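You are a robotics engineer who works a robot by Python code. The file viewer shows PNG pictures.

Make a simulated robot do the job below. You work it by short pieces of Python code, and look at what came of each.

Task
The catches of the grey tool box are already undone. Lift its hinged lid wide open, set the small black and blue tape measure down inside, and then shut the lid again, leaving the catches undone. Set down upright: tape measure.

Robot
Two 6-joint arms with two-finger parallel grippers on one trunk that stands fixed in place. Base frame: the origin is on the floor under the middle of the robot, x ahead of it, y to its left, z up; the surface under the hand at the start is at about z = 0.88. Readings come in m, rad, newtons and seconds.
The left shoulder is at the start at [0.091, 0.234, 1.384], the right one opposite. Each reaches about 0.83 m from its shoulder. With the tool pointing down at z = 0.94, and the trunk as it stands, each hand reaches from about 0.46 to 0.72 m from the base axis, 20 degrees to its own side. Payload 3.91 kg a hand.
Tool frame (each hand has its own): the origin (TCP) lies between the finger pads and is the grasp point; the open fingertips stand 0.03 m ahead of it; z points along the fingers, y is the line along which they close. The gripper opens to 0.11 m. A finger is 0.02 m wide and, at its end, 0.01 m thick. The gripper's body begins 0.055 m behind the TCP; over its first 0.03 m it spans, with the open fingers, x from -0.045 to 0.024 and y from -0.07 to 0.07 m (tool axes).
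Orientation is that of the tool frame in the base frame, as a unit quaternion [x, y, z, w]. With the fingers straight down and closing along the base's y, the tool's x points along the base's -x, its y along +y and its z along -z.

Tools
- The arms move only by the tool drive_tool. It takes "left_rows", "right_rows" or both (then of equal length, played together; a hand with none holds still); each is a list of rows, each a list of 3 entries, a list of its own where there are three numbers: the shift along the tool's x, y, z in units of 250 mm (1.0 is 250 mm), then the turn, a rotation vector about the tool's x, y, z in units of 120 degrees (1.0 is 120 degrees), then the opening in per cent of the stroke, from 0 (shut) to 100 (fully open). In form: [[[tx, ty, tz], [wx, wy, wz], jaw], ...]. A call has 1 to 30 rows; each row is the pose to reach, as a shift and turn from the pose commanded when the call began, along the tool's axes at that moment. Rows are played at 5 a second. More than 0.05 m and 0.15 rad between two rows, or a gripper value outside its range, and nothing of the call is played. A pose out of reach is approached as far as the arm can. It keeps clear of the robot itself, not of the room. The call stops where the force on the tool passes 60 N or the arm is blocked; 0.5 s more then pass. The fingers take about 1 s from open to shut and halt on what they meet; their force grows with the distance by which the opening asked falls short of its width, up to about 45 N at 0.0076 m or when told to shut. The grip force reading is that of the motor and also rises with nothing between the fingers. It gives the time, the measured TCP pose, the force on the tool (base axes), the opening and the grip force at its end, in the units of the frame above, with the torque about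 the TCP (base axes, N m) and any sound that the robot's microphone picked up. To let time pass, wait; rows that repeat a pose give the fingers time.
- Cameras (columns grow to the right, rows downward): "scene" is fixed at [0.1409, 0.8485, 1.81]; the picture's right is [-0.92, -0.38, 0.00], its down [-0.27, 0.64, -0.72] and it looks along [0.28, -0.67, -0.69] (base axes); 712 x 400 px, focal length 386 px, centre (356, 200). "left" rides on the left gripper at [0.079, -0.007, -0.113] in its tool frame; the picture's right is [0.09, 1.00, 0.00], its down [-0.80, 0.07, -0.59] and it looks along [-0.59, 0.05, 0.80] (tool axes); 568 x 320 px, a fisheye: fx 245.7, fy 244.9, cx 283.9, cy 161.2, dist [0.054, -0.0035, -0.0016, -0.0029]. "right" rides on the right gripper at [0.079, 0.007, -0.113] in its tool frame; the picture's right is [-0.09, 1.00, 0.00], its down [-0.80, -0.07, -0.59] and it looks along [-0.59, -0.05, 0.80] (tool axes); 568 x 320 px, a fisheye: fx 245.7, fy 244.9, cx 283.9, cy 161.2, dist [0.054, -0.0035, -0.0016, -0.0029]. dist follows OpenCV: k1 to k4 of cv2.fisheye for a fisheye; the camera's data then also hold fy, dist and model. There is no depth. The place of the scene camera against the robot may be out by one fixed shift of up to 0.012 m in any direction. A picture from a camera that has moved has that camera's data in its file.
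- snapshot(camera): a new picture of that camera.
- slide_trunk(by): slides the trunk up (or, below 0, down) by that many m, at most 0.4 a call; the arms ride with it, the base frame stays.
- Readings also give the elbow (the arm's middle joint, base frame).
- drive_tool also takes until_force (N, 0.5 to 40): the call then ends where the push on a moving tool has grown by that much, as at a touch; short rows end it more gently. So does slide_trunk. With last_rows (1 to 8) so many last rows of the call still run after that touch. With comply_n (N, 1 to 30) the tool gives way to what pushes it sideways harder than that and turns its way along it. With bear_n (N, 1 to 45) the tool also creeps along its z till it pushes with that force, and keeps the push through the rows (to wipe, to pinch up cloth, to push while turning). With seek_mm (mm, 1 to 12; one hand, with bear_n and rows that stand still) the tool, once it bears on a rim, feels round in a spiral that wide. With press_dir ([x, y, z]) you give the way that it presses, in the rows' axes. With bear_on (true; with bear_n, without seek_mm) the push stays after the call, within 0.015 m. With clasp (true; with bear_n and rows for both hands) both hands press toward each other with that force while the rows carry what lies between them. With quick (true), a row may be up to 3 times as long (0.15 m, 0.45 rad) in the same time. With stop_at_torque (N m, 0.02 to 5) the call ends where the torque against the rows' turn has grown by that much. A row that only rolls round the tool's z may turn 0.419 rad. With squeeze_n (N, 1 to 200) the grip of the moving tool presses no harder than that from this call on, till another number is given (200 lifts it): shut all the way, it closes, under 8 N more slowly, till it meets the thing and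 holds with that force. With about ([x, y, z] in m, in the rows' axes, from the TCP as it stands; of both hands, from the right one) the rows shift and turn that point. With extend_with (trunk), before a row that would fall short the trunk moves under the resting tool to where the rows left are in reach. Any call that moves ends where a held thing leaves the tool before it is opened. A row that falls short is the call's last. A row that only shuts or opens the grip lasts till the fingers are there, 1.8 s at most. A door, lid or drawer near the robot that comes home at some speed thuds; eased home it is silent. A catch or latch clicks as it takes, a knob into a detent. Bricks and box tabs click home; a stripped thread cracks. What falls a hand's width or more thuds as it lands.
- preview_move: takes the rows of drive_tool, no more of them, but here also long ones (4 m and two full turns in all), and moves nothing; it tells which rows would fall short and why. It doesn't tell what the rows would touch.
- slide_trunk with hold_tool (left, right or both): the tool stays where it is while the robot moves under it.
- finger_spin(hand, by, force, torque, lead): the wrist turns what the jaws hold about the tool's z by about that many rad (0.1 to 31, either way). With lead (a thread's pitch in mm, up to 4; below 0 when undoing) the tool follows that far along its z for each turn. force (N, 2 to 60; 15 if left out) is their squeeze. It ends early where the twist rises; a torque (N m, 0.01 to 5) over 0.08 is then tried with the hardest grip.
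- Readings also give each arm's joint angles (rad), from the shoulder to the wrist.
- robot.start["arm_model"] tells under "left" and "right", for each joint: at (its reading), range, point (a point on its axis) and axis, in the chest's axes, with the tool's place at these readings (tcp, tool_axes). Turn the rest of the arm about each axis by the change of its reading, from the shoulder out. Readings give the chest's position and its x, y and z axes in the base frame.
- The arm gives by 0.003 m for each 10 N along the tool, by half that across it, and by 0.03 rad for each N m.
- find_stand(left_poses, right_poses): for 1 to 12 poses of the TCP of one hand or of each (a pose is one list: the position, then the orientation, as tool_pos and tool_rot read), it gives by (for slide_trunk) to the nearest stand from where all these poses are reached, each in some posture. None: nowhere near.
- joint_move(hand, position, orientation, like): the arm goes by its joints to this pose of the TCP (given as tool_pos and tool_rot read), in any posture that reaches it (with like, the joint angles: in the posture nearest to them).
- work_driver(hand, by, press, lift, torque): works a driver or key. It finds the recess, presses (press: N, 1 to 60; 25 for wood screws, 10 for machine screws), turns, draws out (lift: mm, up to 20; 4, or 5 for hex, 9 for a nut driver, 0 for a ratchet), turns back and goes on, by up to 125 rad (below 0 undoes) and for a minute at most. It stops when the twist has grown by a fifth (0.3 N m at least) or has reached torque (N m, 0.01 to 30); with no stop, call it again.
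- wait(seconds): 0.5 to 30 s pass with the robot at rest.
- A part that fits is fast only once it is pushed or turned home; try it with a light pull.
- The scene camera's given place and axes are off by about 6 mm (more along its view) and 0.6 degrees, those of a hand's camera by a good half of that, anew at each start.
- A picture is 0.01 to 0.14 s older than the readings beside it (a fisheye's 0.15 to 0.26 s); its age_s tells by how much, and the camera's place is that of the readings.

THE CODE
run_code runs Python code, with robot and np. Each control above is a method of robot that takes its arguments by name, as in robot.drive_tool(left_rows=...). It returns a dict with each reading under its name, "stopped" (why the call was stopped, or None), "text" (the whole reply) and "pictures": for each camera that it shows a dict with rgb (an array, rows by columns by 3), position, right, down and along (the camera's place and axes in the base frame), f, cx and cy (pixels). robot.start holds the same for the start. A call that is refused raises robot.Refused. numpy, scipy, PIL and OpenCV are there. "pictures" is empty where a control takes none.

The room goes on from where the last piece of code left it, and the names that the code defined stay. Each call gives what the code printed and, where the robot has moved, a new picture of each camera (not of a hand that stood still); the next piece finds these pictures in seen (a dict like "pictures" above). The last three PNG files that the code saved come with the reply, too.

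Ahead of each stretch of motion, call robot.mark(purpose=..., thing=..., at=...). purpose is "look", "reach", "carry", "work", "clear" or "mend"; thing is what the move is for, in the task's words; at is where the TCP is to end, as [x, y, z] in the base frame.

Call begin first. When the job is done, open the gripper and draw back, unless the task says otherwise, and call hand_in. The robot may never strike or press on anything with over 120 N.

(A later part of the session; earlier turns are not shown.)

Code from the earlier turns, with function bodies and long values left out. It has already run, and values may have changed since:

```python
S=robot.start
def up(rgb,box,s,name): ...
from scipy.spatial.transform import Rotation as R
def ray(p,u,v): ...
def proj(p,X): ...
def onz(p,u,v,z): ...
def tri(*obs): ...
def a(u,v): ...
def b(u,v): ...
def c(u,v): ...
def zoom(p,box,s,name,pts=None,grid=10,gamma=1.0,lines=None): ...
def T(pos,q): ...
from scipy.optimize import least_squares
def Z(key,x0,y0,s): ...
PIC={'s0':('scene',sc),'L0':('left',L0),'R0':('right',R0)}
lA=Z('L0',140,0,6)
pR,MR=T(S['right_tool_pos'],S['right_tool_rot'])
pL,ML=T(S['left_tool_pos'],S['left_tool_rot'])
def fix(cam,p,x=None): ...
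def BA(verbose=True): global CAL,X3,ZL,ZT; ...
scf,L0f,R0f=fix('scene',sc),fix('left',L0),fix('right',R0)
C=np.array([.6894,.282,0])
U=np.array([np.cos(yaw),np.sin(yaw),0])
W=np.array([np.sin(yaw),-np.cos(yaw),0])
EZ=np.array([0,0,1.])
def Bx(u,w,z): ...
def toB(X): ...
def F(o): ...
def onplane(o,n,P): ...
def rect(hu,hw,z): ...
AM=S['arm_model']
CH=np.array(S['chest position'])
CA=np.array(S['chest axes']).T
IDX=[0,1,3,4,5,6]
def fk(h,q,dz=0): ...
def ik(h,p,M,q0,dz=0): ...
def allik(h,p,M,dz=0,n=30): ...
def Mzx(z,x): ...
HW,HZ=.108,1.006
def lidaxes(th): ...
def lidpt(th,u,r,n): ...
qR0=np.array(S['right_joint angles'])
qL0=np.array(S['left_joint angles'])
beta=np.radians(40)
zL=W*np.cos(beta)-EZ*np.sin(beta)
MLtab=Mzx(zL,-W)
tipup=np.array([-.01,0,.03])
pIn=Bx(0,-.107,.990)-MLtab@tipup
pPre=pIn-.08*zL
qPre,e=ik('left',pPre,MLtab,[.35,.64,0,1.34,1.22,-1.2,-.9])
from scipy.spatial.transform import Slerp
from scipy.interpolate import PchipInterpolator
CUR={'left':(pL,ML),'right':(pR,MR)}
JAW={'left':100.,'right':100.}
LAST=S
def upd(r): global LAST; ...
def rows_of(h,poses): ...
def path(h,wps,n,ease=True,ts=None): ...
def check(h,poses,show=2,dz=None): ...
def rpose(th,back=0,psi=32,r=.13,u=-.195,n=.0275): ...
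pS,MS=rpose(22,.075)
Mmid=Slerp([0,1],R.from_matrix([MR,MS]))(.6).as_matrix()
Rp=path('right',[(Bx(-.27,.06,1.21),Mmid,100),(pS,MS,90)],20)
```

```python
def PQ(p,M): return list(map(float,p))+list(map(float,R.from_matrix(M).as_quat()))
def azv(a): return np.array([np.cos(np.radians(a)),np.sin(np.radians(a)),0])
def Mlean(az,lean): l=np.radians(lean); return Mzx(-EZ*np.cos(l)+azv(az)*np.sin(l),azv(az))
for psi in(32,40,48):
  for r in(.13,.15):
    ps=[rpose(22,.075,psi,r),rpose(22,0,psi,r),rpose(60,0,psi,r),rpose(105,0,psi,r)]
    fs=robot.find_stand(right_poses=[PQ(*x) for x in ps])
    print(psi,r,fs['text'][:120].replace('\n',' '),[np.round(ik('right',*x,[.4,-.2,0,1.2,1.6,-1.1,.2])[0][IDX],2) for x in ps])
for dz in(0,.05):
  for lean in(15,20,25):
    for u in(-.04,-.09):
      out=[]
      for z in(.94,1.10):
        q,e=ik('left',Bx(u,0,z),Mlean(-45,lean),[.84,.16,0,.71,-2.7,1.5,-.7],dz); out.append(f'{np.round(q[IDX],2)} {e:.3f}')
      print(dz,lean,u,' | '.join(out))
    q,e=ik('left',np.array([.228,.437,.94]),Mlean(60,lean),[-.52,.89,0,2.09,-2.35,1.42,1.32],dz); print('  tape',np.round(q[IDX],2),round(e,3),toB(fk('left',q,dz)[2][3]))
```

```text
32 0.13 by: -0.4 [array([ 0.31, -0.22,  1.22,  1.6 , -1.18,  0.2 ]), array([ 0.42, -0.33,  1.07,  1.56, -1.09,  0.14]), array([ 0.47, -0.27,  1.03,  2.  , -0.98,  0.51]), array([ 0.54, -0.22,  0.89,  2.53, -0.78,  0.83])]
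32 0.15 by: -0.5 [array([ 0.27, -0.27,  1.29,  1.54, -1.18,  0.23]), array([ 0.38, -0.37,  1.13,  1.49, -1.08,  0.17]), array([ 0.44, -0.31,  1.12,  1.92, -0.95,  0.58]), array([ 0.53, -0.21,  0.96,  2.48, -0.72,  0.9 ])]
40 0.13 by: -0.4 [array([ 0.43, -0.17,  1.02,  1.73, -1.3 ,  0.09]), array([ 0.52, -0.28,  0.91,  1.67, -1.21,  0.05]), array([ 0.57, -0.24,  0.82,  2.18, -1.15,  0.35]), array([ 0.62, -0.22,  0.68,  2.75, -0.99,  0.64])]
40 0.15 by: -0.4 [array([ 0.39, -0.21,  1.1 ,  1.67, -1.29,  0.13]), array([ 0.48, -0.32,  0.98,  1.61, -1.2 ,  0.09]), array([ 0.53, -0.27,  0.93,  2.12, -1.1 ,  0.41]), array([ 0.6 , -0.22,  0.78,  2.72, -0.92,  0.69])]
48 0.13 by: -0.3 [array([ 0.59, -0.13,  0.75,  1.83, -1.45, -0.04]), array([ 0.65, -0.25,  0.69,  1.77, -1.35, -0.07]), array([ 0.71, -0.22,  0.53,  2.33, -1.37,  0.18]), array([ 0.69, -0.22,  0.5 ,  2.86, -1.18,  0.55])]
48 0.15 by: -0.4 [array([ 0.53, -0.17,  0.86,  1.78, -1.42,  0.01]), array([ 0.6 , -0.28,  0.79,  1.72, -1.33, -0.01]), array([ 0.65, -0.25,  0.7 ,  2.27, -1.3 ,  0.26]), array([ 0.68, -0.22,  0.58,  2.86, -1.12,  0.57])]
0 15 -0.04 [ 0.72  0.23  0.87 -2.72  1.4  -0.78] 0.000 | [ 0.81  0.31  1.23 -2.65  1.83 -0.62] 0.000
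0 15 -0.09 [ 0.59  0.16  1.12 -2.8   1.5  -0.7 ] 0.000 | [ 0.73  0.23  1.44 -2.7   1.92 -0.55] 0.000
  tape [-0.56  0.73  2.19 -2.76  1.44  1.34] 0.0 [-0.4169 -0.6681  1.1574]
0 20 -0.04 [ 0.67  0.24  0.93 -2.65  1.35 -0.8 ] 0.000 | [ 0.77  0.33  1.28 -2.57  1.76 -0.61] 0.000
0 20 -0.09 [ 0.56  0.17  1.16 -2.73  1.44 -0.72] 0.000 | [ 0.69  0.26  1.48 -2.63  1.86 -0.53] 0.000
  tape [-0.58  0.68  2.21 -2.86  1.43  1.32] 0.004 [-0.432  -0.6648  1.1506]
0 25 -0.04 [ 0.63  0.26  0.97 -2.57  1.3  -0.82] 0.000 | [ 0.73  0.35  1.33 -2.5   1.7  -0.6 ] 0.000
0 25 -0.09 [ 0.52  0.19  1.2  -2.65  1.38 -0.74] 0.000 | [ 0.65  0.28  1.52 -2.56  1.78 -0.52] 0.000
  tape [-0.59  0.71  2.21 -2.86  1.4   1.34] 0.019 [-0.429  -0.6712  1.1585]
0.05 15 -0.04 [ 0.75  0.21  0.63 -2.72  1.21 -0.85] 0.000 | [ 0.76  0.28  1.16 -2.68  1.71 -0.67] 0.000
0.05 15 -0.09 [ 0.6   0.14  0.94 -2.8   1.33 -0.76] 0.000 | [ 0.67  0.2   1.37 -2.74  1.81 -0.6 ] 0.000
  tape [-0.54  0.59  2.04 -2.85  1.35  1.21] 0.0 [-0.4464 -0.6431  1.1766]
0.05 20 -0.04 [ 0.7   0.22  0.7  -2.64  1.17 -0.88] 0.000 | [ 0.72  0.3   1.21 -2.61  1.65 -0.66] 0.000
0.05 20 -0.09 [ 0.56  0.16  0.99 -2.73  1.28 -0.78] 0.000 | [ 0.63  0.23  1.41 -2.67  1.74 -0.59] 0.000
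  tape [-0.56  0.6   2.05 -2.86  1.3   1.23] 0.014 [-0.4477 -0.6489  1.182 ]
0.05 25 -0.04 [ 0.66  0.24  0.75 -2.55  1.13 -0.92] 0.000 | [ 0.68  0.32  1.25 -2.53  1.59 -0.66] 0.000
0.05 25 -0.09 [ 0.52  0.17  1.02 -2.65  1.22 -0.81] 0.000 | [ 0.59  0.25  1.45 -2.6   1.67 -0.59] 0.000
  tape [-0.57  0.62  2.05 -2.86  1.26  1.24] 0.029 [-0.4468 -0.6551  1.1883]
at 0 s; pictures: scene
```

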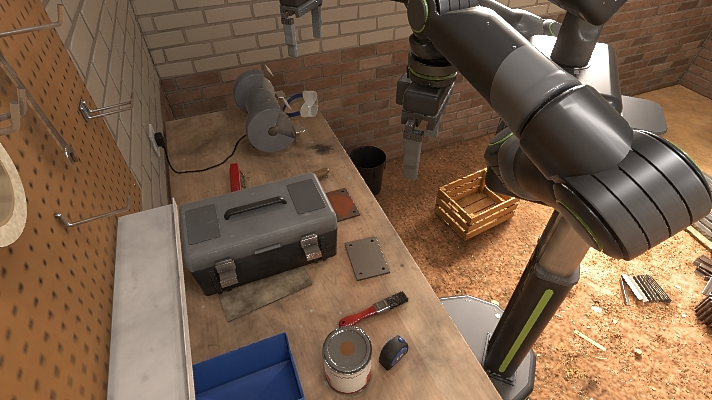

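```python
import time
t=time.time()
def fs(h,*ps):
    r=robot.find_stand(**{h+'_poses':[PQ(*x) for x in ps]}); return r.get('by',r['text'])
for psi in(32,48,60):
  for r in(.10,.13):
    print(psi,r,[(th,b,fs('right',rpose(th,b,psi,r)),np.round(ik('right',*rpose(th,b,psi,r),[.4,-.2,0,1.2,1.6,-1.1,.2])[0][:2],2).tolist()) for th,b in((22,.075),(22,0),(40,0),(60,0),(105,0))],round(time.time()-t))
```

```text
32 0.1 [(22, 0.075, -0.1, [0.37, -0.16]), (22, 0, -0.3, [0.48, -0.26]), (40, 0, -0.3, [0.5, -0.25]), (60, 0, -0.3, [0.52, -0.23]), (105, 0, -0.3, [0.56, -0.22])] 1
32 0.13 [(22, 0.075, -0.3, [0.31, -0.22]), (22, 0, -0.4, [0.42, -0.33]), (40, 0, -0.4, [0.44, -0.3]), (60, 0, -0.3, [0.47, -0.27]), (105, 0, -0.2, [0.54, -0.22])] 1
48 0.1 [(22, 0.075, -0.3, [0.69, -0.08]), (22, 0, -0.3, [0.75, -0.19]), (40, 0, -0.4, [0.85, -0.18]), (60, 0, -0.4, [0.88, -0.19]), (105, 0, -0.4, [0.71, -0.22])] 2
48 0.13 [(22, 0.075, -0.2, [0.59, -0.13]), (22, 0, -0.3, [0.65, -0.25]), (40, 0, -0.3, [0.68, -0.23]), (60, 0, -0.3, [0.71, -0.22]), (105, 0, -0.3, [0.69, -0.22])] 3
60 0.1 [(22, 0.075, -0.4, [0.91, -0.06]), (22, 0, -0.4, [0.95, -0.17]), (40, 0, -0.4, [0.92, -0.17]), (60, 0, -0.4, [0.89, -0.19]), (105, 0, -0.4, [0.68, -0.23])] 4
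60 0.13 [(22, 0.075, -0.4, [0.92, -0.1]), (22, 0, -0.4, [0.96, -0.21]), (40, 0, -0.4, [0.94, -0.2]), (60, 0, -0.4, [0.91, -0.21]), (105, 0, -0.4, [0.68, -0.22])] 5
at 0 s; pictures: scene
```

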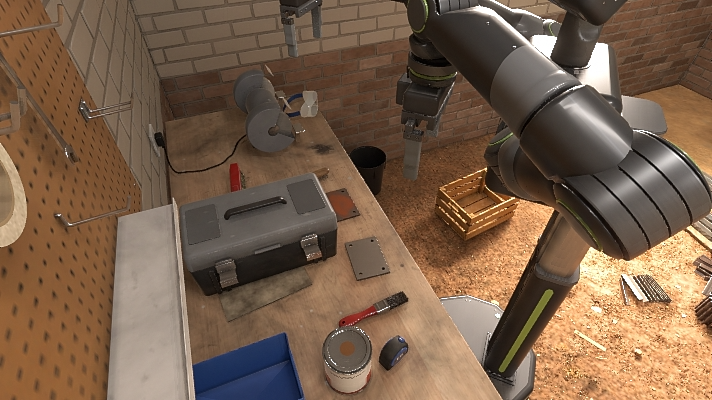

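```python
def pv(h,*ps):
    return robot.preview_move(**{h+'_rows':rows_of(h,[(p,M,100) for p,M in ps])})['text']
for psi,r in((32,.10),(32,.13),(40,.10),(48,.13),(20,.10)):
    for th,b in((22,.075),(22,0),(60,0),(105,0)):
        s=pv('right',rpose(th,b,psi,r)); print(psi,r,th,b,np.round(ik('right',*rpose(th,b,psi,r),[.4,-.2,0,1.2,1.6,-1.1,.2])[0][IDX],2),s[s.find('(row'):][:260].replace('\n',' '))
```

```text
32 0.1 22 0.075 [ 0.37 -0.16  1.12  1.7  -1.19  0.14] (row 1: joint 3, 5 at its end (1 is at the shoulder); short by 0.409 m and 1.833 rad; another posture of the arm reaches the last pose; with extend_with the robot looks for a place from which the rows are in reach)
32 0.1 22 0 [ 0.48 -0.26  0.96  1.66 -1.09  0.08] (row 1: joint 3, 5 at its end (1 is at the shoulder); short by 0.397 m and 1.833 rad; the last pose is in reach with the trunk moved by 0.05 m; with extend_with the robot looks for a place from which the rows are in reach)
32 0.1 60 0 [ 0.52 -0.23  0.87  2.11 -1.03  0.4 ] (row 1: joint 3, 5 at its end (1 is at the shoulder); short by 0.351 m and 2.321 rad; another posture of the arm reaches the last pose; with extend_with the robot looks for a place from which the rows are in reach)
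32 0.1 105 0 [ 0.56 -0.22  0.75  2.6  -0.88  0.74] (row 1: joint 3, 5 at its end (1 is at the shoulder); short by 0.36 m and 2.932 rad; another posture of the arm reaches the last pose; with extend_with the robot looks for a place from which the rows are in reach)
32 0.13 22 0.075 [ 0.31 -0.22  1.22  1.6  -1.18  0.2 ] (row 1: joint 3, 5 at its end (1 is at the shoulder); short by 0.403 m and 1.833 rad; the last pose is in reach with the trunk moved by 0.05 m; with extend_with the robot looks for a place from which the rows are in reach)
32 0.13 22 0 [ 0.42 -0.33  1.07  1.56 -1.09  0.14] (row 1: joint 3, 5 at its end (1 is at the shoulder); short by 0.394 m and 1.833 rad; the last pose is in reach with the trunk moved by -0.4 m; with extend_with the robot looks for a place from which the rows are in reach)
32 0.13 60 0 [ 0.47 -0.27  1.03  2.   -0.98  0.51] (row 1: joint 3, 5 at its end (1 is at the shoulder); short by 0.327 m and 2.321 rad; the last pose is in reach with the trunk moved by -0.3 m; with extend_with the robot looks for a place from which the rows are in reach)
32 0.13 105 0 [ 0.54 -0.22  0.89  2.53 -0.78  0.83] (row 1: joint 3, 5 at its end (1 is at the shoulder); short by 0.333 m and 2.932 rad; another posture of the arm reaches the last pose; with extend_with the robot looks for a place from which the rows are in reach)
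40 0.1 22 0.075 [ 0.5  -0.11  0.88  1.81 -1.33  0.02] (row 1: joint 3, 5 at its end (1 is at the shoulder); short by 0.41 m and 1.85 rad; another posture of the arm reaches the last pose; with extend_with the robot looks for a place from which the rows are in reach)
40 0.1 22 0 [ 0.59 -0.22  0.77  1.77 -1.23 -0.03] (row 1: joint 3, 5 at its end (1 is at the shoulder); short by 0.397 m and 1.85 rad; another posture of the arm reaches the last pose; with extend_with the robot looks for a place from which the rows are in reach)
40 0.1 60 0 [ 0.65 -0.2   0.61  2.28 -1.24  0.23] (row 1: joint 3, 5 at its end (1 is at the shoulder); short by 0.351 m and 2.356 rad; another posture of the arm reaches the last pose; with extend_with the robot looks for a place from which the rows are in reach)
40 0.1 105 0 [ 0.68 -0.22  0.45  2.82 -1.14  0.56] (row 1: joint 3, 5 at its end (1 is at the shoulder); short by 0.36 m and 3.002 rad; another posture of the arm reaches the last pose; with extend_with the robot looks for a place from which the rows are in reach)
48 0.13 22 0.075 [ 0.59 -0.13  0.75  1.83 -1.45 -0.04] (row 1: joint 3, 5 at its end (1 is at the shoulder); short by 0.403 m and 1.868 rad; another posture of the arm reaches the last pose; with extend_with the robot looks for a place from which the rows are in reach)
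48 0.13 22 0 [ 0.65 -0.25  0.69  1.77 -1.35 -0.07] (row 1: joint 3, 5 at its end (1 is at the shoulder); short by 0.394 m and 1.868 rad; another posture of the arm reaches the last pose; with extend_with the robot looks for a place from which the rows are in reach)
48 0.13 60 0 [ 0.71 -0.22  0.53  2.33 -1.37  0.18] (row 1: joint 3, 5 at its end (1 is at the shoulder); short by 0.327 m and 2.391 rad; another posture of the arm reaches the last pose; with extend_with the robot looks for a place from which the rows are in reach)
48 0.13 105 0 [ 0.69 -0.22  0.5   2.86 -1.18  0.55] (row 1: joint 3, 5 at its end (1 is at the shoulder); short by 0.333 m and 3.054 rad; another posture of the arm reaches the last pose; with extend_with the robot looks for a place from which the rows are in reach)
20 0.1 22 0.075 [ 0.2  -0.26  1.38  1.47 -1.02  0.29] (row 1: joint 3, 5 at its end (1 is at the shoulder); short by 0.407 m and 1.833 rad; the last pose is in reach with the trunk moved by -0.35 m; with extend_with the robot looks for a place from which the rows are in reach)
20 0.1 22 0 [ 0.35 -0.34  1.17  1.46 -0.91  0.21] (row 1: joint 3, 5 at its end (1 is at the shoulder); short by 0.397 m and 1.833 rad; the last pose is in reach with the trunk moved by -0.4 m; with extend_with the robot looks for a place from which the rows are in reach)
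20 0.1 60 0 [ 0.41 -0.28  1.14  1.78 -0.81  0.68] (row 1: joint 3, 5 at its end (1 is at the shoulder); short by 0.351 m and 2.286 rad; the last pose is in reach with the trunk moved by -0.3 m; with extend_with the robot looks for a place from which the rows are in reach)
20 0.1 105 0 [ 0.47 -0.21  1.    2.18 -0.64  1.14] (row 1: joint 3, 5 at its end (1 is at the shoulder); short by 0.36 m and 2.862 rad; another posture of the arm reaches the last pose; with extend_with the robot looks for a place from which the rows are in reach)
at 0 s; pictures: scene
```

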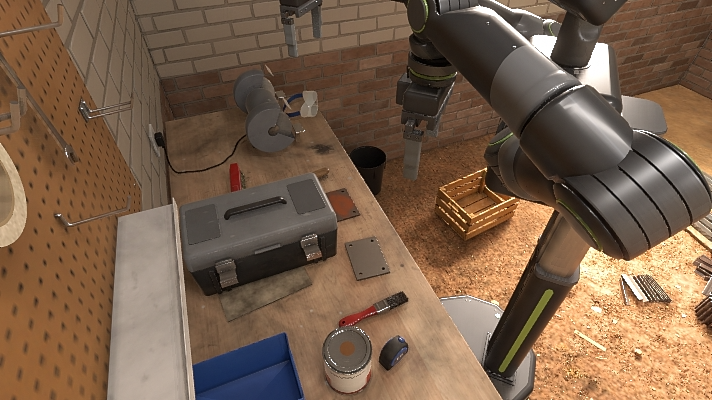

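```python
for j4 in(0.03,.1,.2,.3,.45,.6,.75,.9):
    q=np.array([.5,-.2,0,j4,1.6,-1.1,.2]); pts=fk('right',q)[2]; print(j4,round(np.linalg.norm(pts[5]-pts[1]),4),end='; ')
print()
for j1 in(.35,.45,.55,.65,.75):
    lo,hi=-.36,-.1
    for _ in range(5):
        m=(lo+hi)/2; p,M,_=fk('right',[j1,m,0,.85,1.7,-1.1,.1]); s=pv('right',(p,M))
        if 'another posture' in s: hi=m
        else: lo=m
    print(j1,round(hi,3))
for psi in(30,34,38):
  for r in(.085,.10,.115):
    print(psi,r,[np.round(ik('right',*rpose(th,b,psi,r),[.4,-.2,0,1.2,1.6,-1.1,.2])[0][[0,1,3,4]],2).tolist() for th,b in((30,.07),(30,0),(60,0),(105,0))])
```

```text
0.03 0.6406; 0.1 0.6412; 0.2 0.6409; 0.3 0.6389; 0.45 0.633; 0.6 0.6236; 0.75 0.6106; 0.9 0.5943; 
0.35 -0.189
0.45 -0.214
0.55 -0.246
0.65 -0.279
0.75 -0.303
30 0.085 [[0.38, -0.14, 1.07, 1.8], [0.5, -0.24, 0.93, 1.77], [0.53, -0.22, 0.84, 2.12], [0.55, -0.21, 0.72, 2.58]]
30 0.1 [[0.35, -0.17, 1.13, 1.75], [0.47, -0.27, 0.99, 1.72], [0.5, -0.24, 0.92, 2.06], [0.54, -0.21, 0.8, 2.55]]
30 0.115 [[0.32, -0.2, 1.19, 1.7], [0.44, -0.3, 1.05, 1.67], [0.47, -0.26, 1.0, 2.01], [0.53, -0.21, 0.87, 2.51]]
34 0.085 [[0.45, -0.12, 0.95, 1.86], [0.55, -0.22, 0.83, 1.84], [0.59, -0.2, 0.71, 2.21], [0.61, -0.21, 0.59, 2.7]]
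34 0.1 [[0.41, -0.15, 1.02, 1.82], [0.52, -0.24, 0.9, 1.79], [0.55, -0.22, 0.82, 2.16], [0.58, -0.22, 0.69, 2.66]]
34 0.115 [[0.38, -0.18, 1.09, 1.77], [0.49, -0.27, 0.97, 1.73], [0.52, -0.24, 0.9, 2.1], [0.56, -0.22, 0.77, 2.63]]
38 0.085 [[0.52, -0.1, 0.81, 1.92], [0.62, -0.2, 0.71, 1.9], [0.66, -0.19, 0.55, 2.29], [0.69, -0.21, 0.4, 2.81]]
38 0.1 [[0.48, -0.13, 0.9, 1.88], [0.57, -0.23, 0.8, 1.85], [0.61, -0.21, 0.69, 2.24], [0.64, -0.22, 0.55, 2.76]]
38 0.115 [[0.44, -0.15, 0.97, 1.84], [0.54, -0.25, 0.87, 1.8], [0.57, -0.23, 0.79, 2.19], [0.61, -0.22, 0.65, 2.73]]
at 0 s; pictures: scene
```

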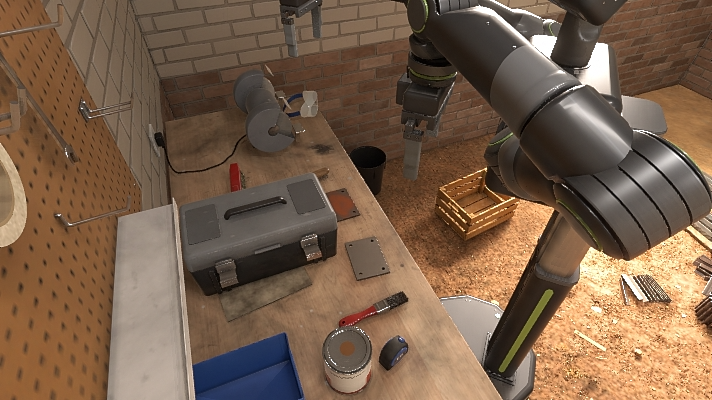

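```python
def boxl(p,M,x0,x1,y,z0,z1):
    o=[]
    for z in(z0,z1): o.append([p+M@np.array(v) for v in([x0,-y,z],[x1,-y,z],[x1,y,z],[x0,y,z],[x0,-y,z])])
    return o
zoom(scf,(370,30,480,190),7,'a.png',gamma=.6,lines=boxl(pL,ML,-.045,.024,.07,-.055,-.085),pts=[pL+ML@np.array(v) for v in([-.06,.03,-.09],[-.06,.03,-.13],[.079,-.007,-.113])])
PSI,RG,TH1=38,.10,35
pS,MS=rpose(TH1,.07,PSI,RG)
qS,e=ik('right',pS,MS,[.4,-.2,0,1.2,1.6,-1.1,.2]); print(toB(pS),qS,e)
for t in np.linspace(0,1,11):
    p,M,pts=fk('right',qR0*(1-t)+qS*t)
    tp=[toB(p+M@np.array([0,s*.06,.03])).round(3) for s in(-1,1)]
    print(round(t,1),'tcp',toB(p).round(3),'tips',tp,'wrist',toB(pts[5]).round(2),'off',np.linalg.norm(np.cross(p-pR,(pS-pR)/np.linalg.norm(pS-pR))).round(2))
beta=np.radians(42); zL=W*np.cos(beta)-EZ*np.sin(beta); MLtab=Mzx(zL,W)   # camera on top
tipup=np.array([.01,0,.03])
pIn=Bx(0,-.107,.990)-MLtab@tipup; pPre=pIn-.075*zL
Mmid=Mlean(250,8)
Lp=path('left',[(Bx(-.11,-.30,1.25),Slerp([0,1],R.from_matrix([ML,MLtab]))(.55).as_matrix(),60),(pPre,MLtab,30)],26)
check('left',Lp)
print(robot.preview_move(left_rows=rows_of('left',Lp))['text'])
```

```text
[-0.2502  0.0772  1.0612] [ 0.4845 -0.1265  0.      0.8679  1.9464 -1.2875  0.1295] 2.3987800974673002e-08
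0.0 tcp [-0.215  0.112  1.461] tips [array([-0.257,  0.155,  1.431]), array([-0.172,  0.07 ,  1.431])] wrist [-0.22  0.11  1.65] off 0.01
0.1 tcp [-0.189  0.11   1.399] tips [array([-0.226,  0.149,  1.358]), array([-0.149,  0.06 ,  1.381])] wrist [-0.2   0.15  1.59] off 0.03
0.2 tcp [-0.171  0.103  1.342] tips [array([-0.202,  0.135,  1.291]), array([-0.132,  0.048,  1.337])] wrist [-0.19  0.18  1.52] off 0.05
0.3 tcp [-0.159  0.093  1.29 ] tips [array([-0.185,  0.115,  1.232]), array([-0.122,  0.038,  1.299])] wrist [-0.2   0.2   1.44] off 0.07
0.4 tcp [-0.155  0.082  1.245] tips [array([-0.175,  0.092,  1.181]), array([-0.119,  0.03 ,  1.268])] wrist [-0.21  0.21  1.37] off 0.08
0.5 tcp [-0.156  0.072  1.205] tips [array([-0.17 ,  0.069,  1.14 ]), array([-0.121,  0.028,  1.241])] wrist [-0.22  0.22  1.3 ] off 0.08
0.6 tcp [-0.163  0.066  1.171] tips [array([-0.17 ,  0.05 ,  1.107]), array([-0.129,  0.031,  1.218])] wrist [-0.25  0.23  1.23] off 0.08
0.7 tcp [-0.175  0.063  1.141] tips [array([-0.176,  0.035,  1.08 ]), array([-0.143,  0.04 ,  1.196])] wrist [-0.28  0.22  1.16] off 0.07
0.8 tcp [-0.194  0.064  1.114] tips [array([-0.187,  0.026,  1.059]), array([-0.163,  0.055,  1.173])] wrist [-0.31  0.21  1.1 ] off 0.05
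0.9 tcp [-0.219  0.069  1.088] tips [array([-0.204,  0.024,  1.04 ]), array([-0.191,  0.075,  1.148])] wrist [-0.35  0.2   1.04] off 0.03
1.0 tcp [-0.25   0.077  1.061] tips [array([-0.227,  0.028,  1.023]), array([-0.227,  0.096,  1.121])] wrist [-0.4   0.17  0.99] off 0.0
0 tcp [-0.253 -0.363  1.45 ] q [ 0.73  2.08  2.2  -0.69  1.84 -2.34] e 0.000 wr [-0.25 -0.37  1.64] el [-0.27 -0.64  1.55]
2 tcp [-0.237 -0.36   1.431] q [ 0.78  1.87  2.19 -0.75  1.95 -2.09] e 0.006 wr [-0.22 -0.36  1.62] el [-0.22 -0.62  1.5 ]
3 tcp [-0.228 -0.358  1.419] q [ 0.71  1.87  2.17 -0.78  1.91 -2.06] e 0.010 wr [-0.21 -0.36  1.61] el [-0.22 -0.62  1.5 ]
4 tcp [-0.217 -0.355  1.406] q [ 0.63  1.87  2.15 -0.81  1.87 -2.04] e 0.015 wr [-0.19 -0.35  1.6 ] el [-0.22 -0.62  1.49]
5 tcp [-0.206 -0.352  1.392] q [ 0.54  1.87  2.12 -0.84  1.82 -2.01] e 0.018 wr [-0.17 -0.35  1.58] el [-0.22 -0.62  1.49]
6 tcp [-0.194 -0.349  1.377] q [ 0.46  1.87  2.09 -0.86  1.76 -1.99] e 0.021 wr [-0.15 -0.35  1.57] el [-0.21 -0.62  1.49]
7 tcp [-0.182 -0.344  1.361] q [ 0.37  1.87  2.05 -0.88  1.69 -1.97] e 0.023 wr [-0.13 -0.35  1.55] el [-0.21 -0.62  1.49]
8 tcp [-0.17  -0.339  1.344] q [ 0.27  1.87  2.02 -0.89  1.62 -1.95] e 0.023 wr [-0.11 -0.35  1.53] el [-0.21 -0.62  1.49]
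9 tcp [-0.157 -0.333  1.327] q [ 0.18  1.87  1.98 -0.89  1.53 -1.93] e 0.022 wr [-0.1  -0.35  1.51] el [-0.21 -0.62  1.49]
10 tcp [-0.145 -0.326  1.308] q [ 0.09  1.87  1.95 -0.88  1.44 -1.9 ] e 0.019 wr [-0.08 -0.36  1.48] el [-0.21 -0.62  1.48]
11 tcp [-0.133 -0.319  1.289] q [ 0.    1.87  1.92 -0.86  1.33 -1.88] e 0.014 wr [-0.07 -0.37  1.46] el [-0.21 -0.62  1.48]
12 tcp [-0.121 -0.31   1.27 ] q [-0.08  1.87  1.91 -0.83  1.22 -1.85] e 0.008 wr [-0.06 -0.38  1.44] el [-0.21 -0.62  1.48]
14 tcp [-0.1   -0.29   1.231] q [ 0.02  1.58  1.87 -1.05  1.28 -1.56] e 0.000 wr [-0.05 -0.38  1.39] el [-0.2  -0.63  1.38]
16 tcp [-0.078 -0.269  1.192] q [ 0.09  1.36  1.8  -1.23  1.31 -1.36] e 0.000 wr [-0.03 -0.38  1.34] el [-0.2  -0.61  1.31]
18 tcp [-0.057 -0.249  1.154] q [ 0.12  1.19  1.73 -1.37  1.29 -1.21] e 0.000 wr [-0.02 -0.37  1.3 ] el [-0.2  -0.59  1.25]
20 tcp [-0.037 -0.229  1.119] q [ 0.15  1.05  1.64 -1.48  1.26 -1.1 ] e 0.000 wr [-0.01 -0.36  1.26] el [-0.21 -0.57  1.21]
22 tcp [-0.02  -0.212  1.088] q [ 0.18  0.95  1.56 -1.58  1.21 -1.01] e 0.000 wr [-0.01 -0.35  1.22] el [-0.21 -0.55  1.18]
24 tcp [-0.006 -0.197  1.063] q [ 0.2   0.87  1.49 -1.65  1.16 -0.95] e 0.000 wr [-0.   -0.34  1.19] el [-0.22 -0.53  1.16]
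25 tcp [ 0.    -0.192  1.053] q [ 0.21  0.84  1.45 -1.67  1.14 -0.92] e 0.000 wr [ 0.   -0.33  1.18] el [-0.22 -0.52  1.16]
max step [0.025 0.117]
left hand would fall short: row 3, 4, 5, 6, 7, 8, 9, 10, 11, 12, 13, 14, 15, 16, 17, 18, 19, 20 (row 3: joint 5 at its end (1 is at the shoulder); short by 0.011 m and 0.07 rad; another posture of the arm reaches the last pose; with extend_with the robot looks for a place from which the rows are in reach)
at 0 s; pictures: scene, a.png
```

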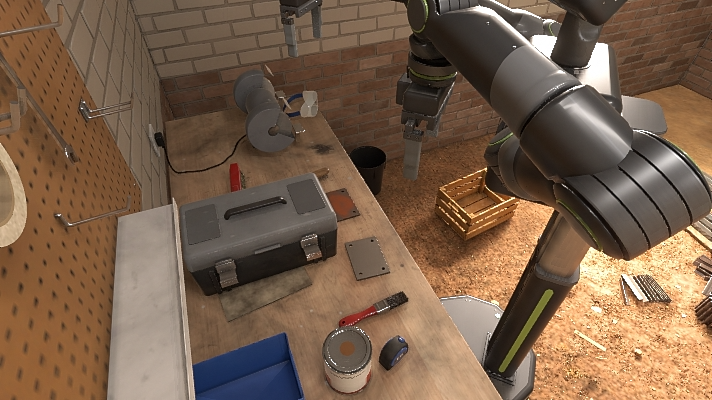

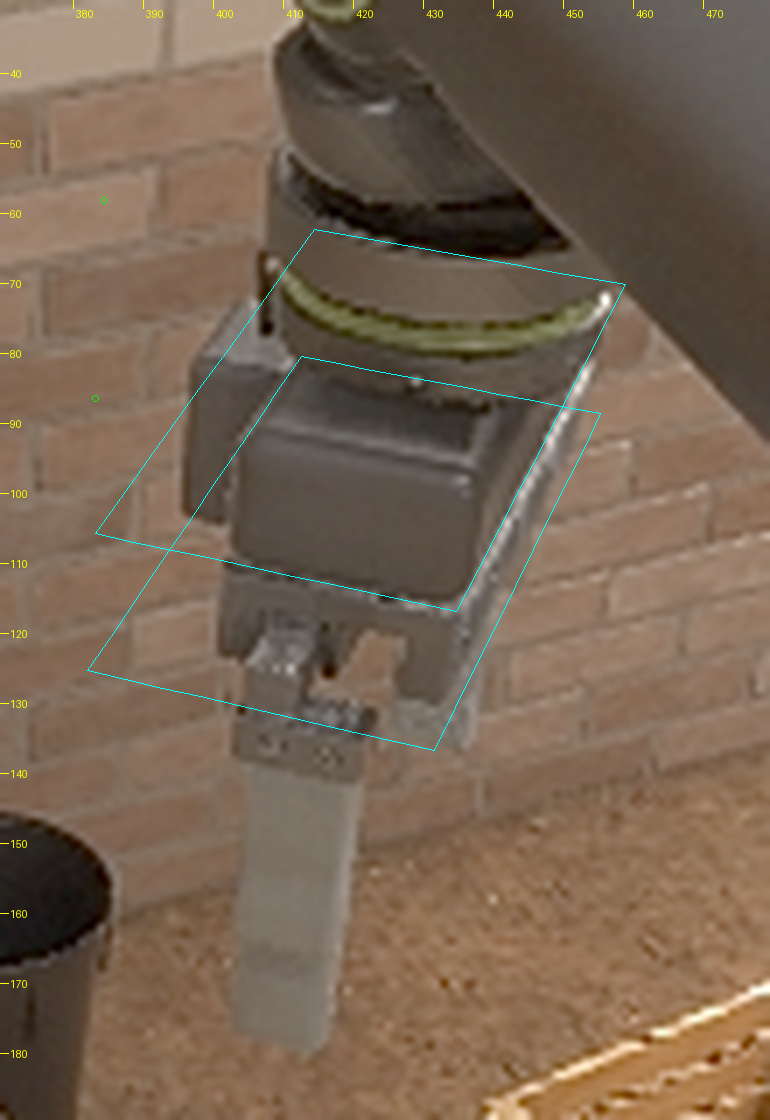

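```python
def jpath(h,q0,q1,g=.06):
    pa=fk(h,q0)[0]; pb=fk(h,q1)[0]
    for t in np.linspace(0,1,11):
        p,M,pts=fk(h,q0*(1-t)+q1*t)
        tp=[toB(p+M@np.array([0,s*g,.03])).round(3) for s in(-1,1)]
        print(round(t,1),'tips',*tp,'cam',toB(p+M@[.079,0,-.113]).round(2),'wrist',toB(pts[5]).round(2),'elb',toB(pts[3]).round(2),'off',np.linalg.norm(np.cross(p-pa,(pb-pa)/np.linalg.norm(pb-pa))).round(2))
pPre=pIn-.085*zL
qPre,e=ik('left',pPre,MLtab,[.2,.84,0,1.45,-1.67,1.14,-.92]); print(qPre,e); jpath('left',qL0,qPre)
pS2=pS+Bx(-.045,.02,.05)-C
qS2,e=ik('right',pS2,MS,qS); print(toB(pS2),qS2,e); jpath('right',qR0,qS2)
print(pv('right',(pS2,MS)))
```

```text
[ 0.199   0.8645  0.      1.4714 -1.6481  1.1348 -0.9156] 1.2840712640967511e-11
0.0 tips [-0.306 -0.323  1.429] [-0.221 -0.408  1.429] cam [-0.32 -0.42  1.57] wrist [-0.26 -0.37  1.65] elb [-0.3  -0.64  1.57] off 0.0
0.1 tips [-0.262 -0.285  1.428] [-0.192 -0.382  1.413] cam [-0.29 -0.4   1.56] wrist [-0.22 -0.36  1.64] elb [-0.26 -0.63  1.54] off 0.03
0.2 tips [-0.215 -0.251  1.423] [-0.164 -0.355  1.391] cam [-0.25 -0.37  1.54] wrist [-0.18 -0.36  1.62] elb [-0.23 -0.63  1.51] off 0.06
0.3 tips [-0.167 -0.222  1.412] [-0.139 -0.329  1.365] cam [-0.22 -0.35  1.52] wrist [-0.13 -0.36  1.59] elb [-0.2  -0.61  1.47] off 0.08
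0.4 tips [-0.116 -0.197  1.392] [-0.116 -0.302  1.334] cam [-0.18 -0.32  1.49] wrist [-0.09 -0.36  1.55] elb [-0.18 -0.6   1.43] off 0.1
0.5 tips [-0.067 -0.18   1.362] [-0.095 -0.277  1.298] cam [-0.14 -0.3   1.46] wrist [-0.06 -0.35  1.51] elb [-0.17 -0.59  1.39] off 0.11
0.6 tips [-0.021 -0.168  1.32 ] [-0.078 -0.253  1.256] cam [-0.1  -0.28  1.43] wrist [-0.03 -0.35  1.46] elb [-0.16 -0.58  1.34] off 0.11
0.7 tips [ 0.018 -0.163  1.265] [-0.065 -0.23   1.21 ] cam [-0.07 -0.26  1.38] wrist [-0.01 -0.35  1.4 ] elb [-0.17 -0.57  1.29] off 0.1
0.8 tips [ 0.047 -0.163  1.198] [-0.056 -0.21   1.158] cam [-0.04 -0.25  1.33] wrist [ 0.01 -0.35  1.33] elb [-0.18 -0.55  1.25] off 0.08
0.9 tips [ 0.061 -0.168  1.122] [-0.054 -0.192  1.101] cam [-0.01 -0.24  1.26] wrist [ 0.01 -0.34  1.26] elb [-0.2  -0.54  1.2 ] off 0.05
1.0 tips [ 0.06  -0.177  1.039] [-0.06  -0.177  1.039] cam [ 0.   -0.23  1.19] wrist [ 0.   -0.34  1.19] elb [-0.22 -0.53  1.16] off 0.0
[-0.2952  0.0972  1.1112] [ 0.3654 -0.0695  0.      1.2301  1.8969 -1.2612  0.3979] 3.579559238899619e-08
0.0 tips [-0.257  0.155  1.431] [-0.172  0.07   1.431] cam [-0.27  0.06  1.57] wrist [-0.22  0.11  1.65] elb [-0.47  0.03  1.55] off 0.0
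0.1 tips [-0.223  0.153  1.362] [-0.144  0.065  1.385] cam [-0.26  0.08  1.52] wrist [-0.2   0.15  1.59] elb [-0.46  0.06  1.5 ] off 0.04
0.2 tips [-0.198  0.142  1.299] [-0.125  0.059  1.345] cam [-0.25  0.1   1.46] wrist [-0.2   0.18  1.52] elb [-0.46  0.08  1.45] off 0.07
0.3 tips [-0.18   0.127  1.242] [-0.114  0.053  1.31 ] cam [-0.25  0.12  1.4 ] wrist [-0.2   0.2   1.46] elb [-0.47  0.1   1.39] off 0.09
0.4 tips [-0.171  0.109  1.195] [-0.112  0.051  1.281] cam [-0.25  0.13  1.35] wrist [-0.22  0.22  1.39] elb [-0.48  0.11  1.33] off 0.11
0.5 tips [-0.17   0.09   1.157] [-0.118  0.052  1.258] cam [-0.27  0.13  1.29] wrist [-0.24  0.24  1.32] elb [-0.5   0.11  1.27] off 0.11
0.6 tips [-0.176  0.074  1.127] [-0.132  0.058  1.237] cam [-0.29  0.13  1.25] wrist [-0.27  0.24  1.25] elb [-0.52  0.1   1.22] off 0.1
0.7 tips [-0.19   0.061  1.105] [-0.155  0.068  1.219] cam [-0.32  0.13  1.2 ] wrist [-0.3   0.24  1.19] elb [-0.55  0.09  1.17] off 0.09
0.8 tips [-0.21   0.052  1.089] [-0.186  0.082  1.203] cam [-0.35  0.12  1.16] wrist [-0.35  0.23  1.14] elb [-0.59  0.07  1.13] off 0.07
0.9 tips [-0.238  0.048  1.079] [-0.225  0.099  1.187] cam [-0.39  0.11  1.13] wrist [-0.39  0.21  1.09] elb [-0.63  0.04  1.09] off 0.04
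1.0 tips [-0.272  0.048  1.073] [-0.272  0.116  1.171] cam [-0.43  0.1   1.11] wrist [-0.44  0.19  1.04] elb [-0.67  0.01  1.06] off 0.0
right hand would fall short: row 1 (row 1: joint 3, 5 at its end (1 is at the shoulder); short by 0.356 m and 2.007 rad; another posture of the arm reaches the last pose; with extend_with the robot looks for a place from which the rows are in reach)
at 0 s; pictures: scene
```

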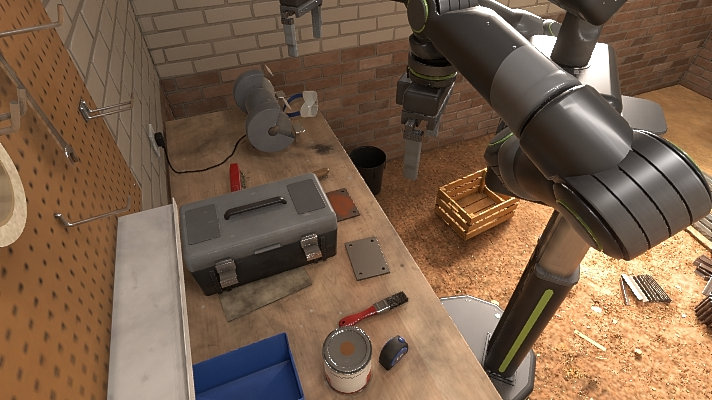

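```python
def jm(h,p,M,q):
    return upd(robot.joint_move(hand=h,position=list(map(float,p)),orientation=list(map(float,R.from_matrix(M).as_quat())),like=list(map(float,q))))
robot.mark(purpose='reach',thing='lid of the tool box',at=list(map(float,pS2)))
r=jm('right',pS2,MS,qS2); print(r['text'])
seq=[rpose(TH1,.07,PSI,RG),rpose(TH1,.03,PSI,RG)]+[rpose(t,0,PSI,RG) for t in(35,45,55,65,75,85,95,105,112)]
print(pv('right',*seq))
```

```text
Traceback (most recent call last):
  File "code16", line 5, in <module>
    r=jm('right',pS2,MS,qS2); print(r['text'])
  File "code16", line 3, in jm
    return upd(robot.joint_move(hand=h,position=list(map(float,p)),orientation=list(map(float,R.from_matrix(M).as_quat())),like=list(map(float,q))))
               ~~~~~~~~~~~~~~~~^^^^^^^^^^^^^^^^^^^^^^^^^^^^^^^^^^^^^^^^^^^^^^^^^^^^^^^^^^^^^^^^^^^^^^^^^^^^^^^^^^^^^^^^^^^^^^^^^^^^^^^^^^^^^^^^^^^^
Refused: it found no way there; nothing moved
at 0 s; pictures: scene
```

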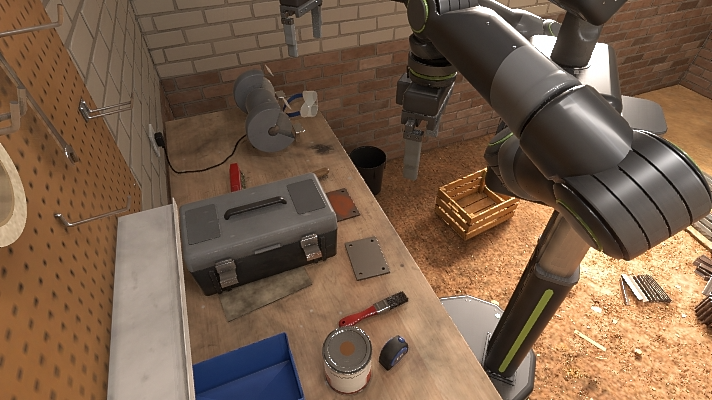

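```python
def fkrows(h,qs,jaws):
    q0=np.array(LAST[h+'_joint angles']); dz=LAST['chest position'][2]-CH[2]
    pa,Ma,_=fk(h,q0,dz); dp=CUR[h][0]-pa; dR=R.from_matrix(CUR[h][1]@Ma.T).as_rotvec(); out=[]
    for i,(q,j) in enumerate(zip(qs,jaws)):
        p,M,_=fk(h,q,dz); k=1-(i+1)/len(qs)
        out.append((p+dp*k,R.from_rotvec(dR*k).as_matrix()@M,j))
    return out
n=20
for pw in(1,1.5):
    s=(np.arange(1,n+1)/n)**pw
    Rp=fkrows('right',[qR0*(1-t)+qS2*t for t in s],[100]*n)
    print(robot.preview_move(right_rows=rows_of('right',Rp))['text'])
# a first row that reaches outward, to bring the elbow over its dead point
sh=fk('right',qR0)[2]; d=(sh[5]-sh[1]); d/=np.linalg.norm(d)
for ex in(.002,.006,.015):
    Rp=fkrows('right',[qR0*(1-t)+qS2*t for t in np.arange(1,n+1)/n],[100]*n)
    for i in range(3): Rp[i]=(Rp[i][0]+d*ex,Rp[i][1],100)
    print(ex,robot.preview_move(right_rows=rows_of('right',Rp))['text'])
```

```text
every row is in reach
every row is in reach
0.002 every row is in reach
0.006 right hand would fall short: row 1, 2, 3 (row 1: joint 5 at its end (1 is at the shoulder); short by 0.023 m and 0.07 rad; another posture of the arm reaches the last pose; with extend_with the robot looks for a place from which the rows are in reach)
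0.015 right hand would fall short: row 1, 2, 3 (row 1: joint 5 at its end (1 is at the shoulder); short by 0.031 m and 0.087 rad; another posture of the arm reaches the last pose; with extend_with the robot looks for a place from which the rows are in reach)
at 0 s; pictures: scene
```

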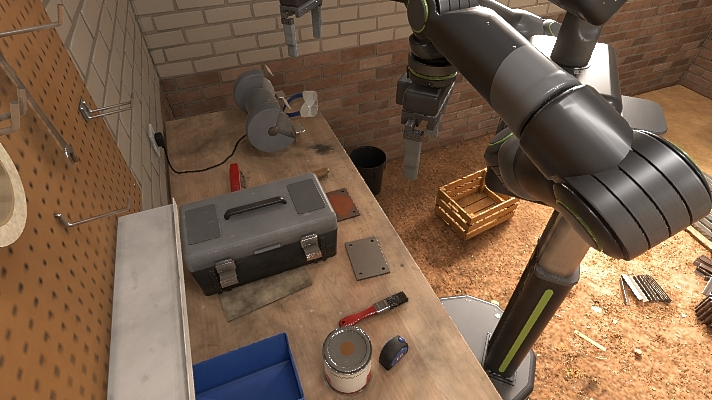

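```python
def ease(n,k=.6):
    s=np.arange(1,n+1)/n; return (1-k)*s+k*(3*s**2-2*s**3)
def jlin(q0,q1,s): return [q0*(1-t)+q1*t for t in s]
def steps(h,poses):
    p0,M0=CUR[h]; m=[0,0]
    for p,M,j in poses:
        m=[max(m[0],np.linalg.norm(p-p0)),max(m[1],R.from_matrix(M0.T@M).magnitude())]; p0,M0=p,M
    return np.round(m,3)
n=22
Rp=fkrows('right',jlin(qR0,qS2,ease(n,.4)),[100]*n)
Lp=fkrows('left',jlin(qL0,qPre,ease(n,.4)),np.linspace(100,28,n))
print(steps('right',Rp),steps('left',Lp))
print(robot.preview_move(right_rows=rows_of('right',Rp),left_rows=rows_of('left',Lp))['text'])
seq=[rpose(TH1,.07,PSI,RG)]+[rpose(t,0,PSI,RG) for t in(35,50,65,80,95,105,112)]
print(robot.preview_move(right_rows=rows_of('right',Rp+[(p,M,100) for p,M in seq]))['text'])
```

```text
[0.025 0.116] [0.031 0.144]
left hand would fall short: row 17, 18, 19, 20, 21, 22 (row 17: joint 2 at its end (1 is at the shoulder); short by 0.015 m and 0.052 rad; another posture of the arm reaches the last pose; with extend_with the robot looks for a place from which the rows are in reach)
every row is in reach
at 0 s; pictures: scene
```

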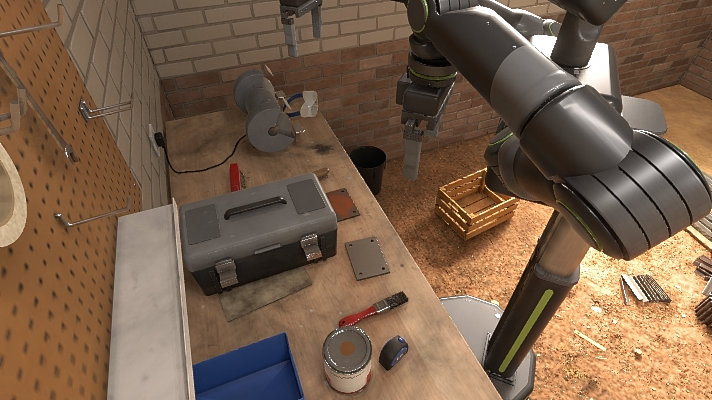

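```python
robot.mark(purpose='reach',thing='lift tab of the tool box lid',at=list(map(float,pPre)))
r=jm('left',pPre,MLtab,qPre); print(r['text'])
```

```text
time_s: 3.8
left_tool_pos: [0.5483, 0.4226, 1.0614]
left_tool_rot: [0.846, -0.348, 0.374, 0.155]
left_ft_force: [1.0, -0.8, 0.4]
left_wrist_torque: [-0.01, -0.01, 0.01]
left_finger_gap: 0.1101
left_gripper_force: 0.0
left_joint angles: [0.185, 0.876, 0.0, 1.501, -1.648, 1.129, -0.895]
left_elbow: [0.155, 0.5023, 1.1641]
right_tool_pos: [0.6238, 0.0549, 1.4579]
right_tool_rot: [0.0, 1.0, -0.001, -0.002]
right_ft_force: [-0.7, -0.4, 0.4]
right_wrist_torque: [0.0, 0.0, 0.0]
right_finger_gap: 0.11
right_gripper_force: 0.1
right_joint angles: [2.086, -0.084, 0.0, 0.033, 0.438, -1.981, 0.499]
right_elbow: [0.3721, -0.0741, 1.5512]
trunk travel left (down, up): [-0.875, 0.065]
chest position: [0.0062, 0.0033, 1.3803]
chest axes: [[1.0, 0.0, -0.0043], [0.0, 1.0, -0.0026], [0.0043, 0.0026, 1.0]]
at 4 s; pictures: scene, left
```

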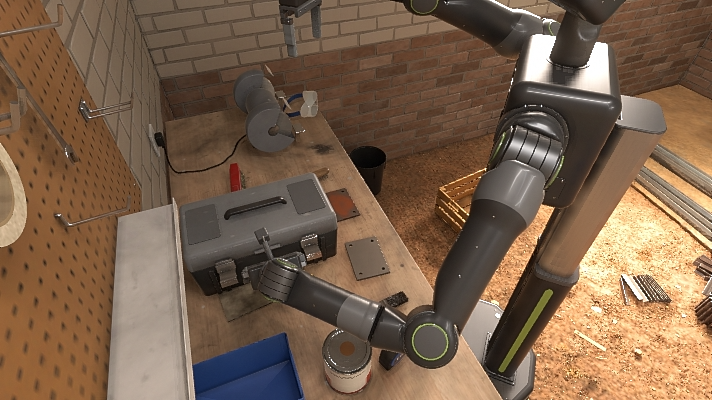

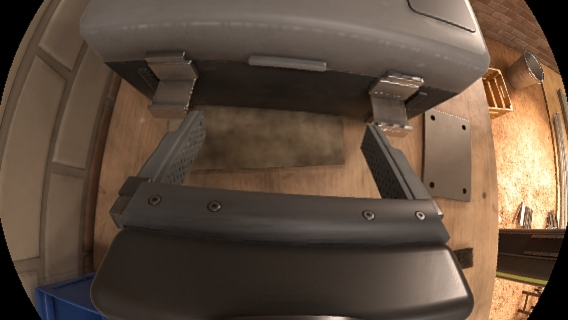

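```python
L1=seen['left']; PIC['L1']=('left',L1); L1f=fix('left',L1)
tabl=[[Bx(-.0335,-.105,1.0125),Bx(-.0335,-.1115,1.0125),Bx(.0335,-.1115,1.0125),Bx(.0335,-.105,1.0125)],rect(.197,.105,1.006)]
zoom(L1f,(230,30,350,110),12,'a.png',gamma=.7,lines=tabl)
zoom(L1f,(60,0,290,190),6,'b.png',gamma=.7)
zoom(L1f,(290,0,520,220),6,'c.png',gamma=.7)
```

```text
at 4 s; pictures: a.png, b.png, c.png
```

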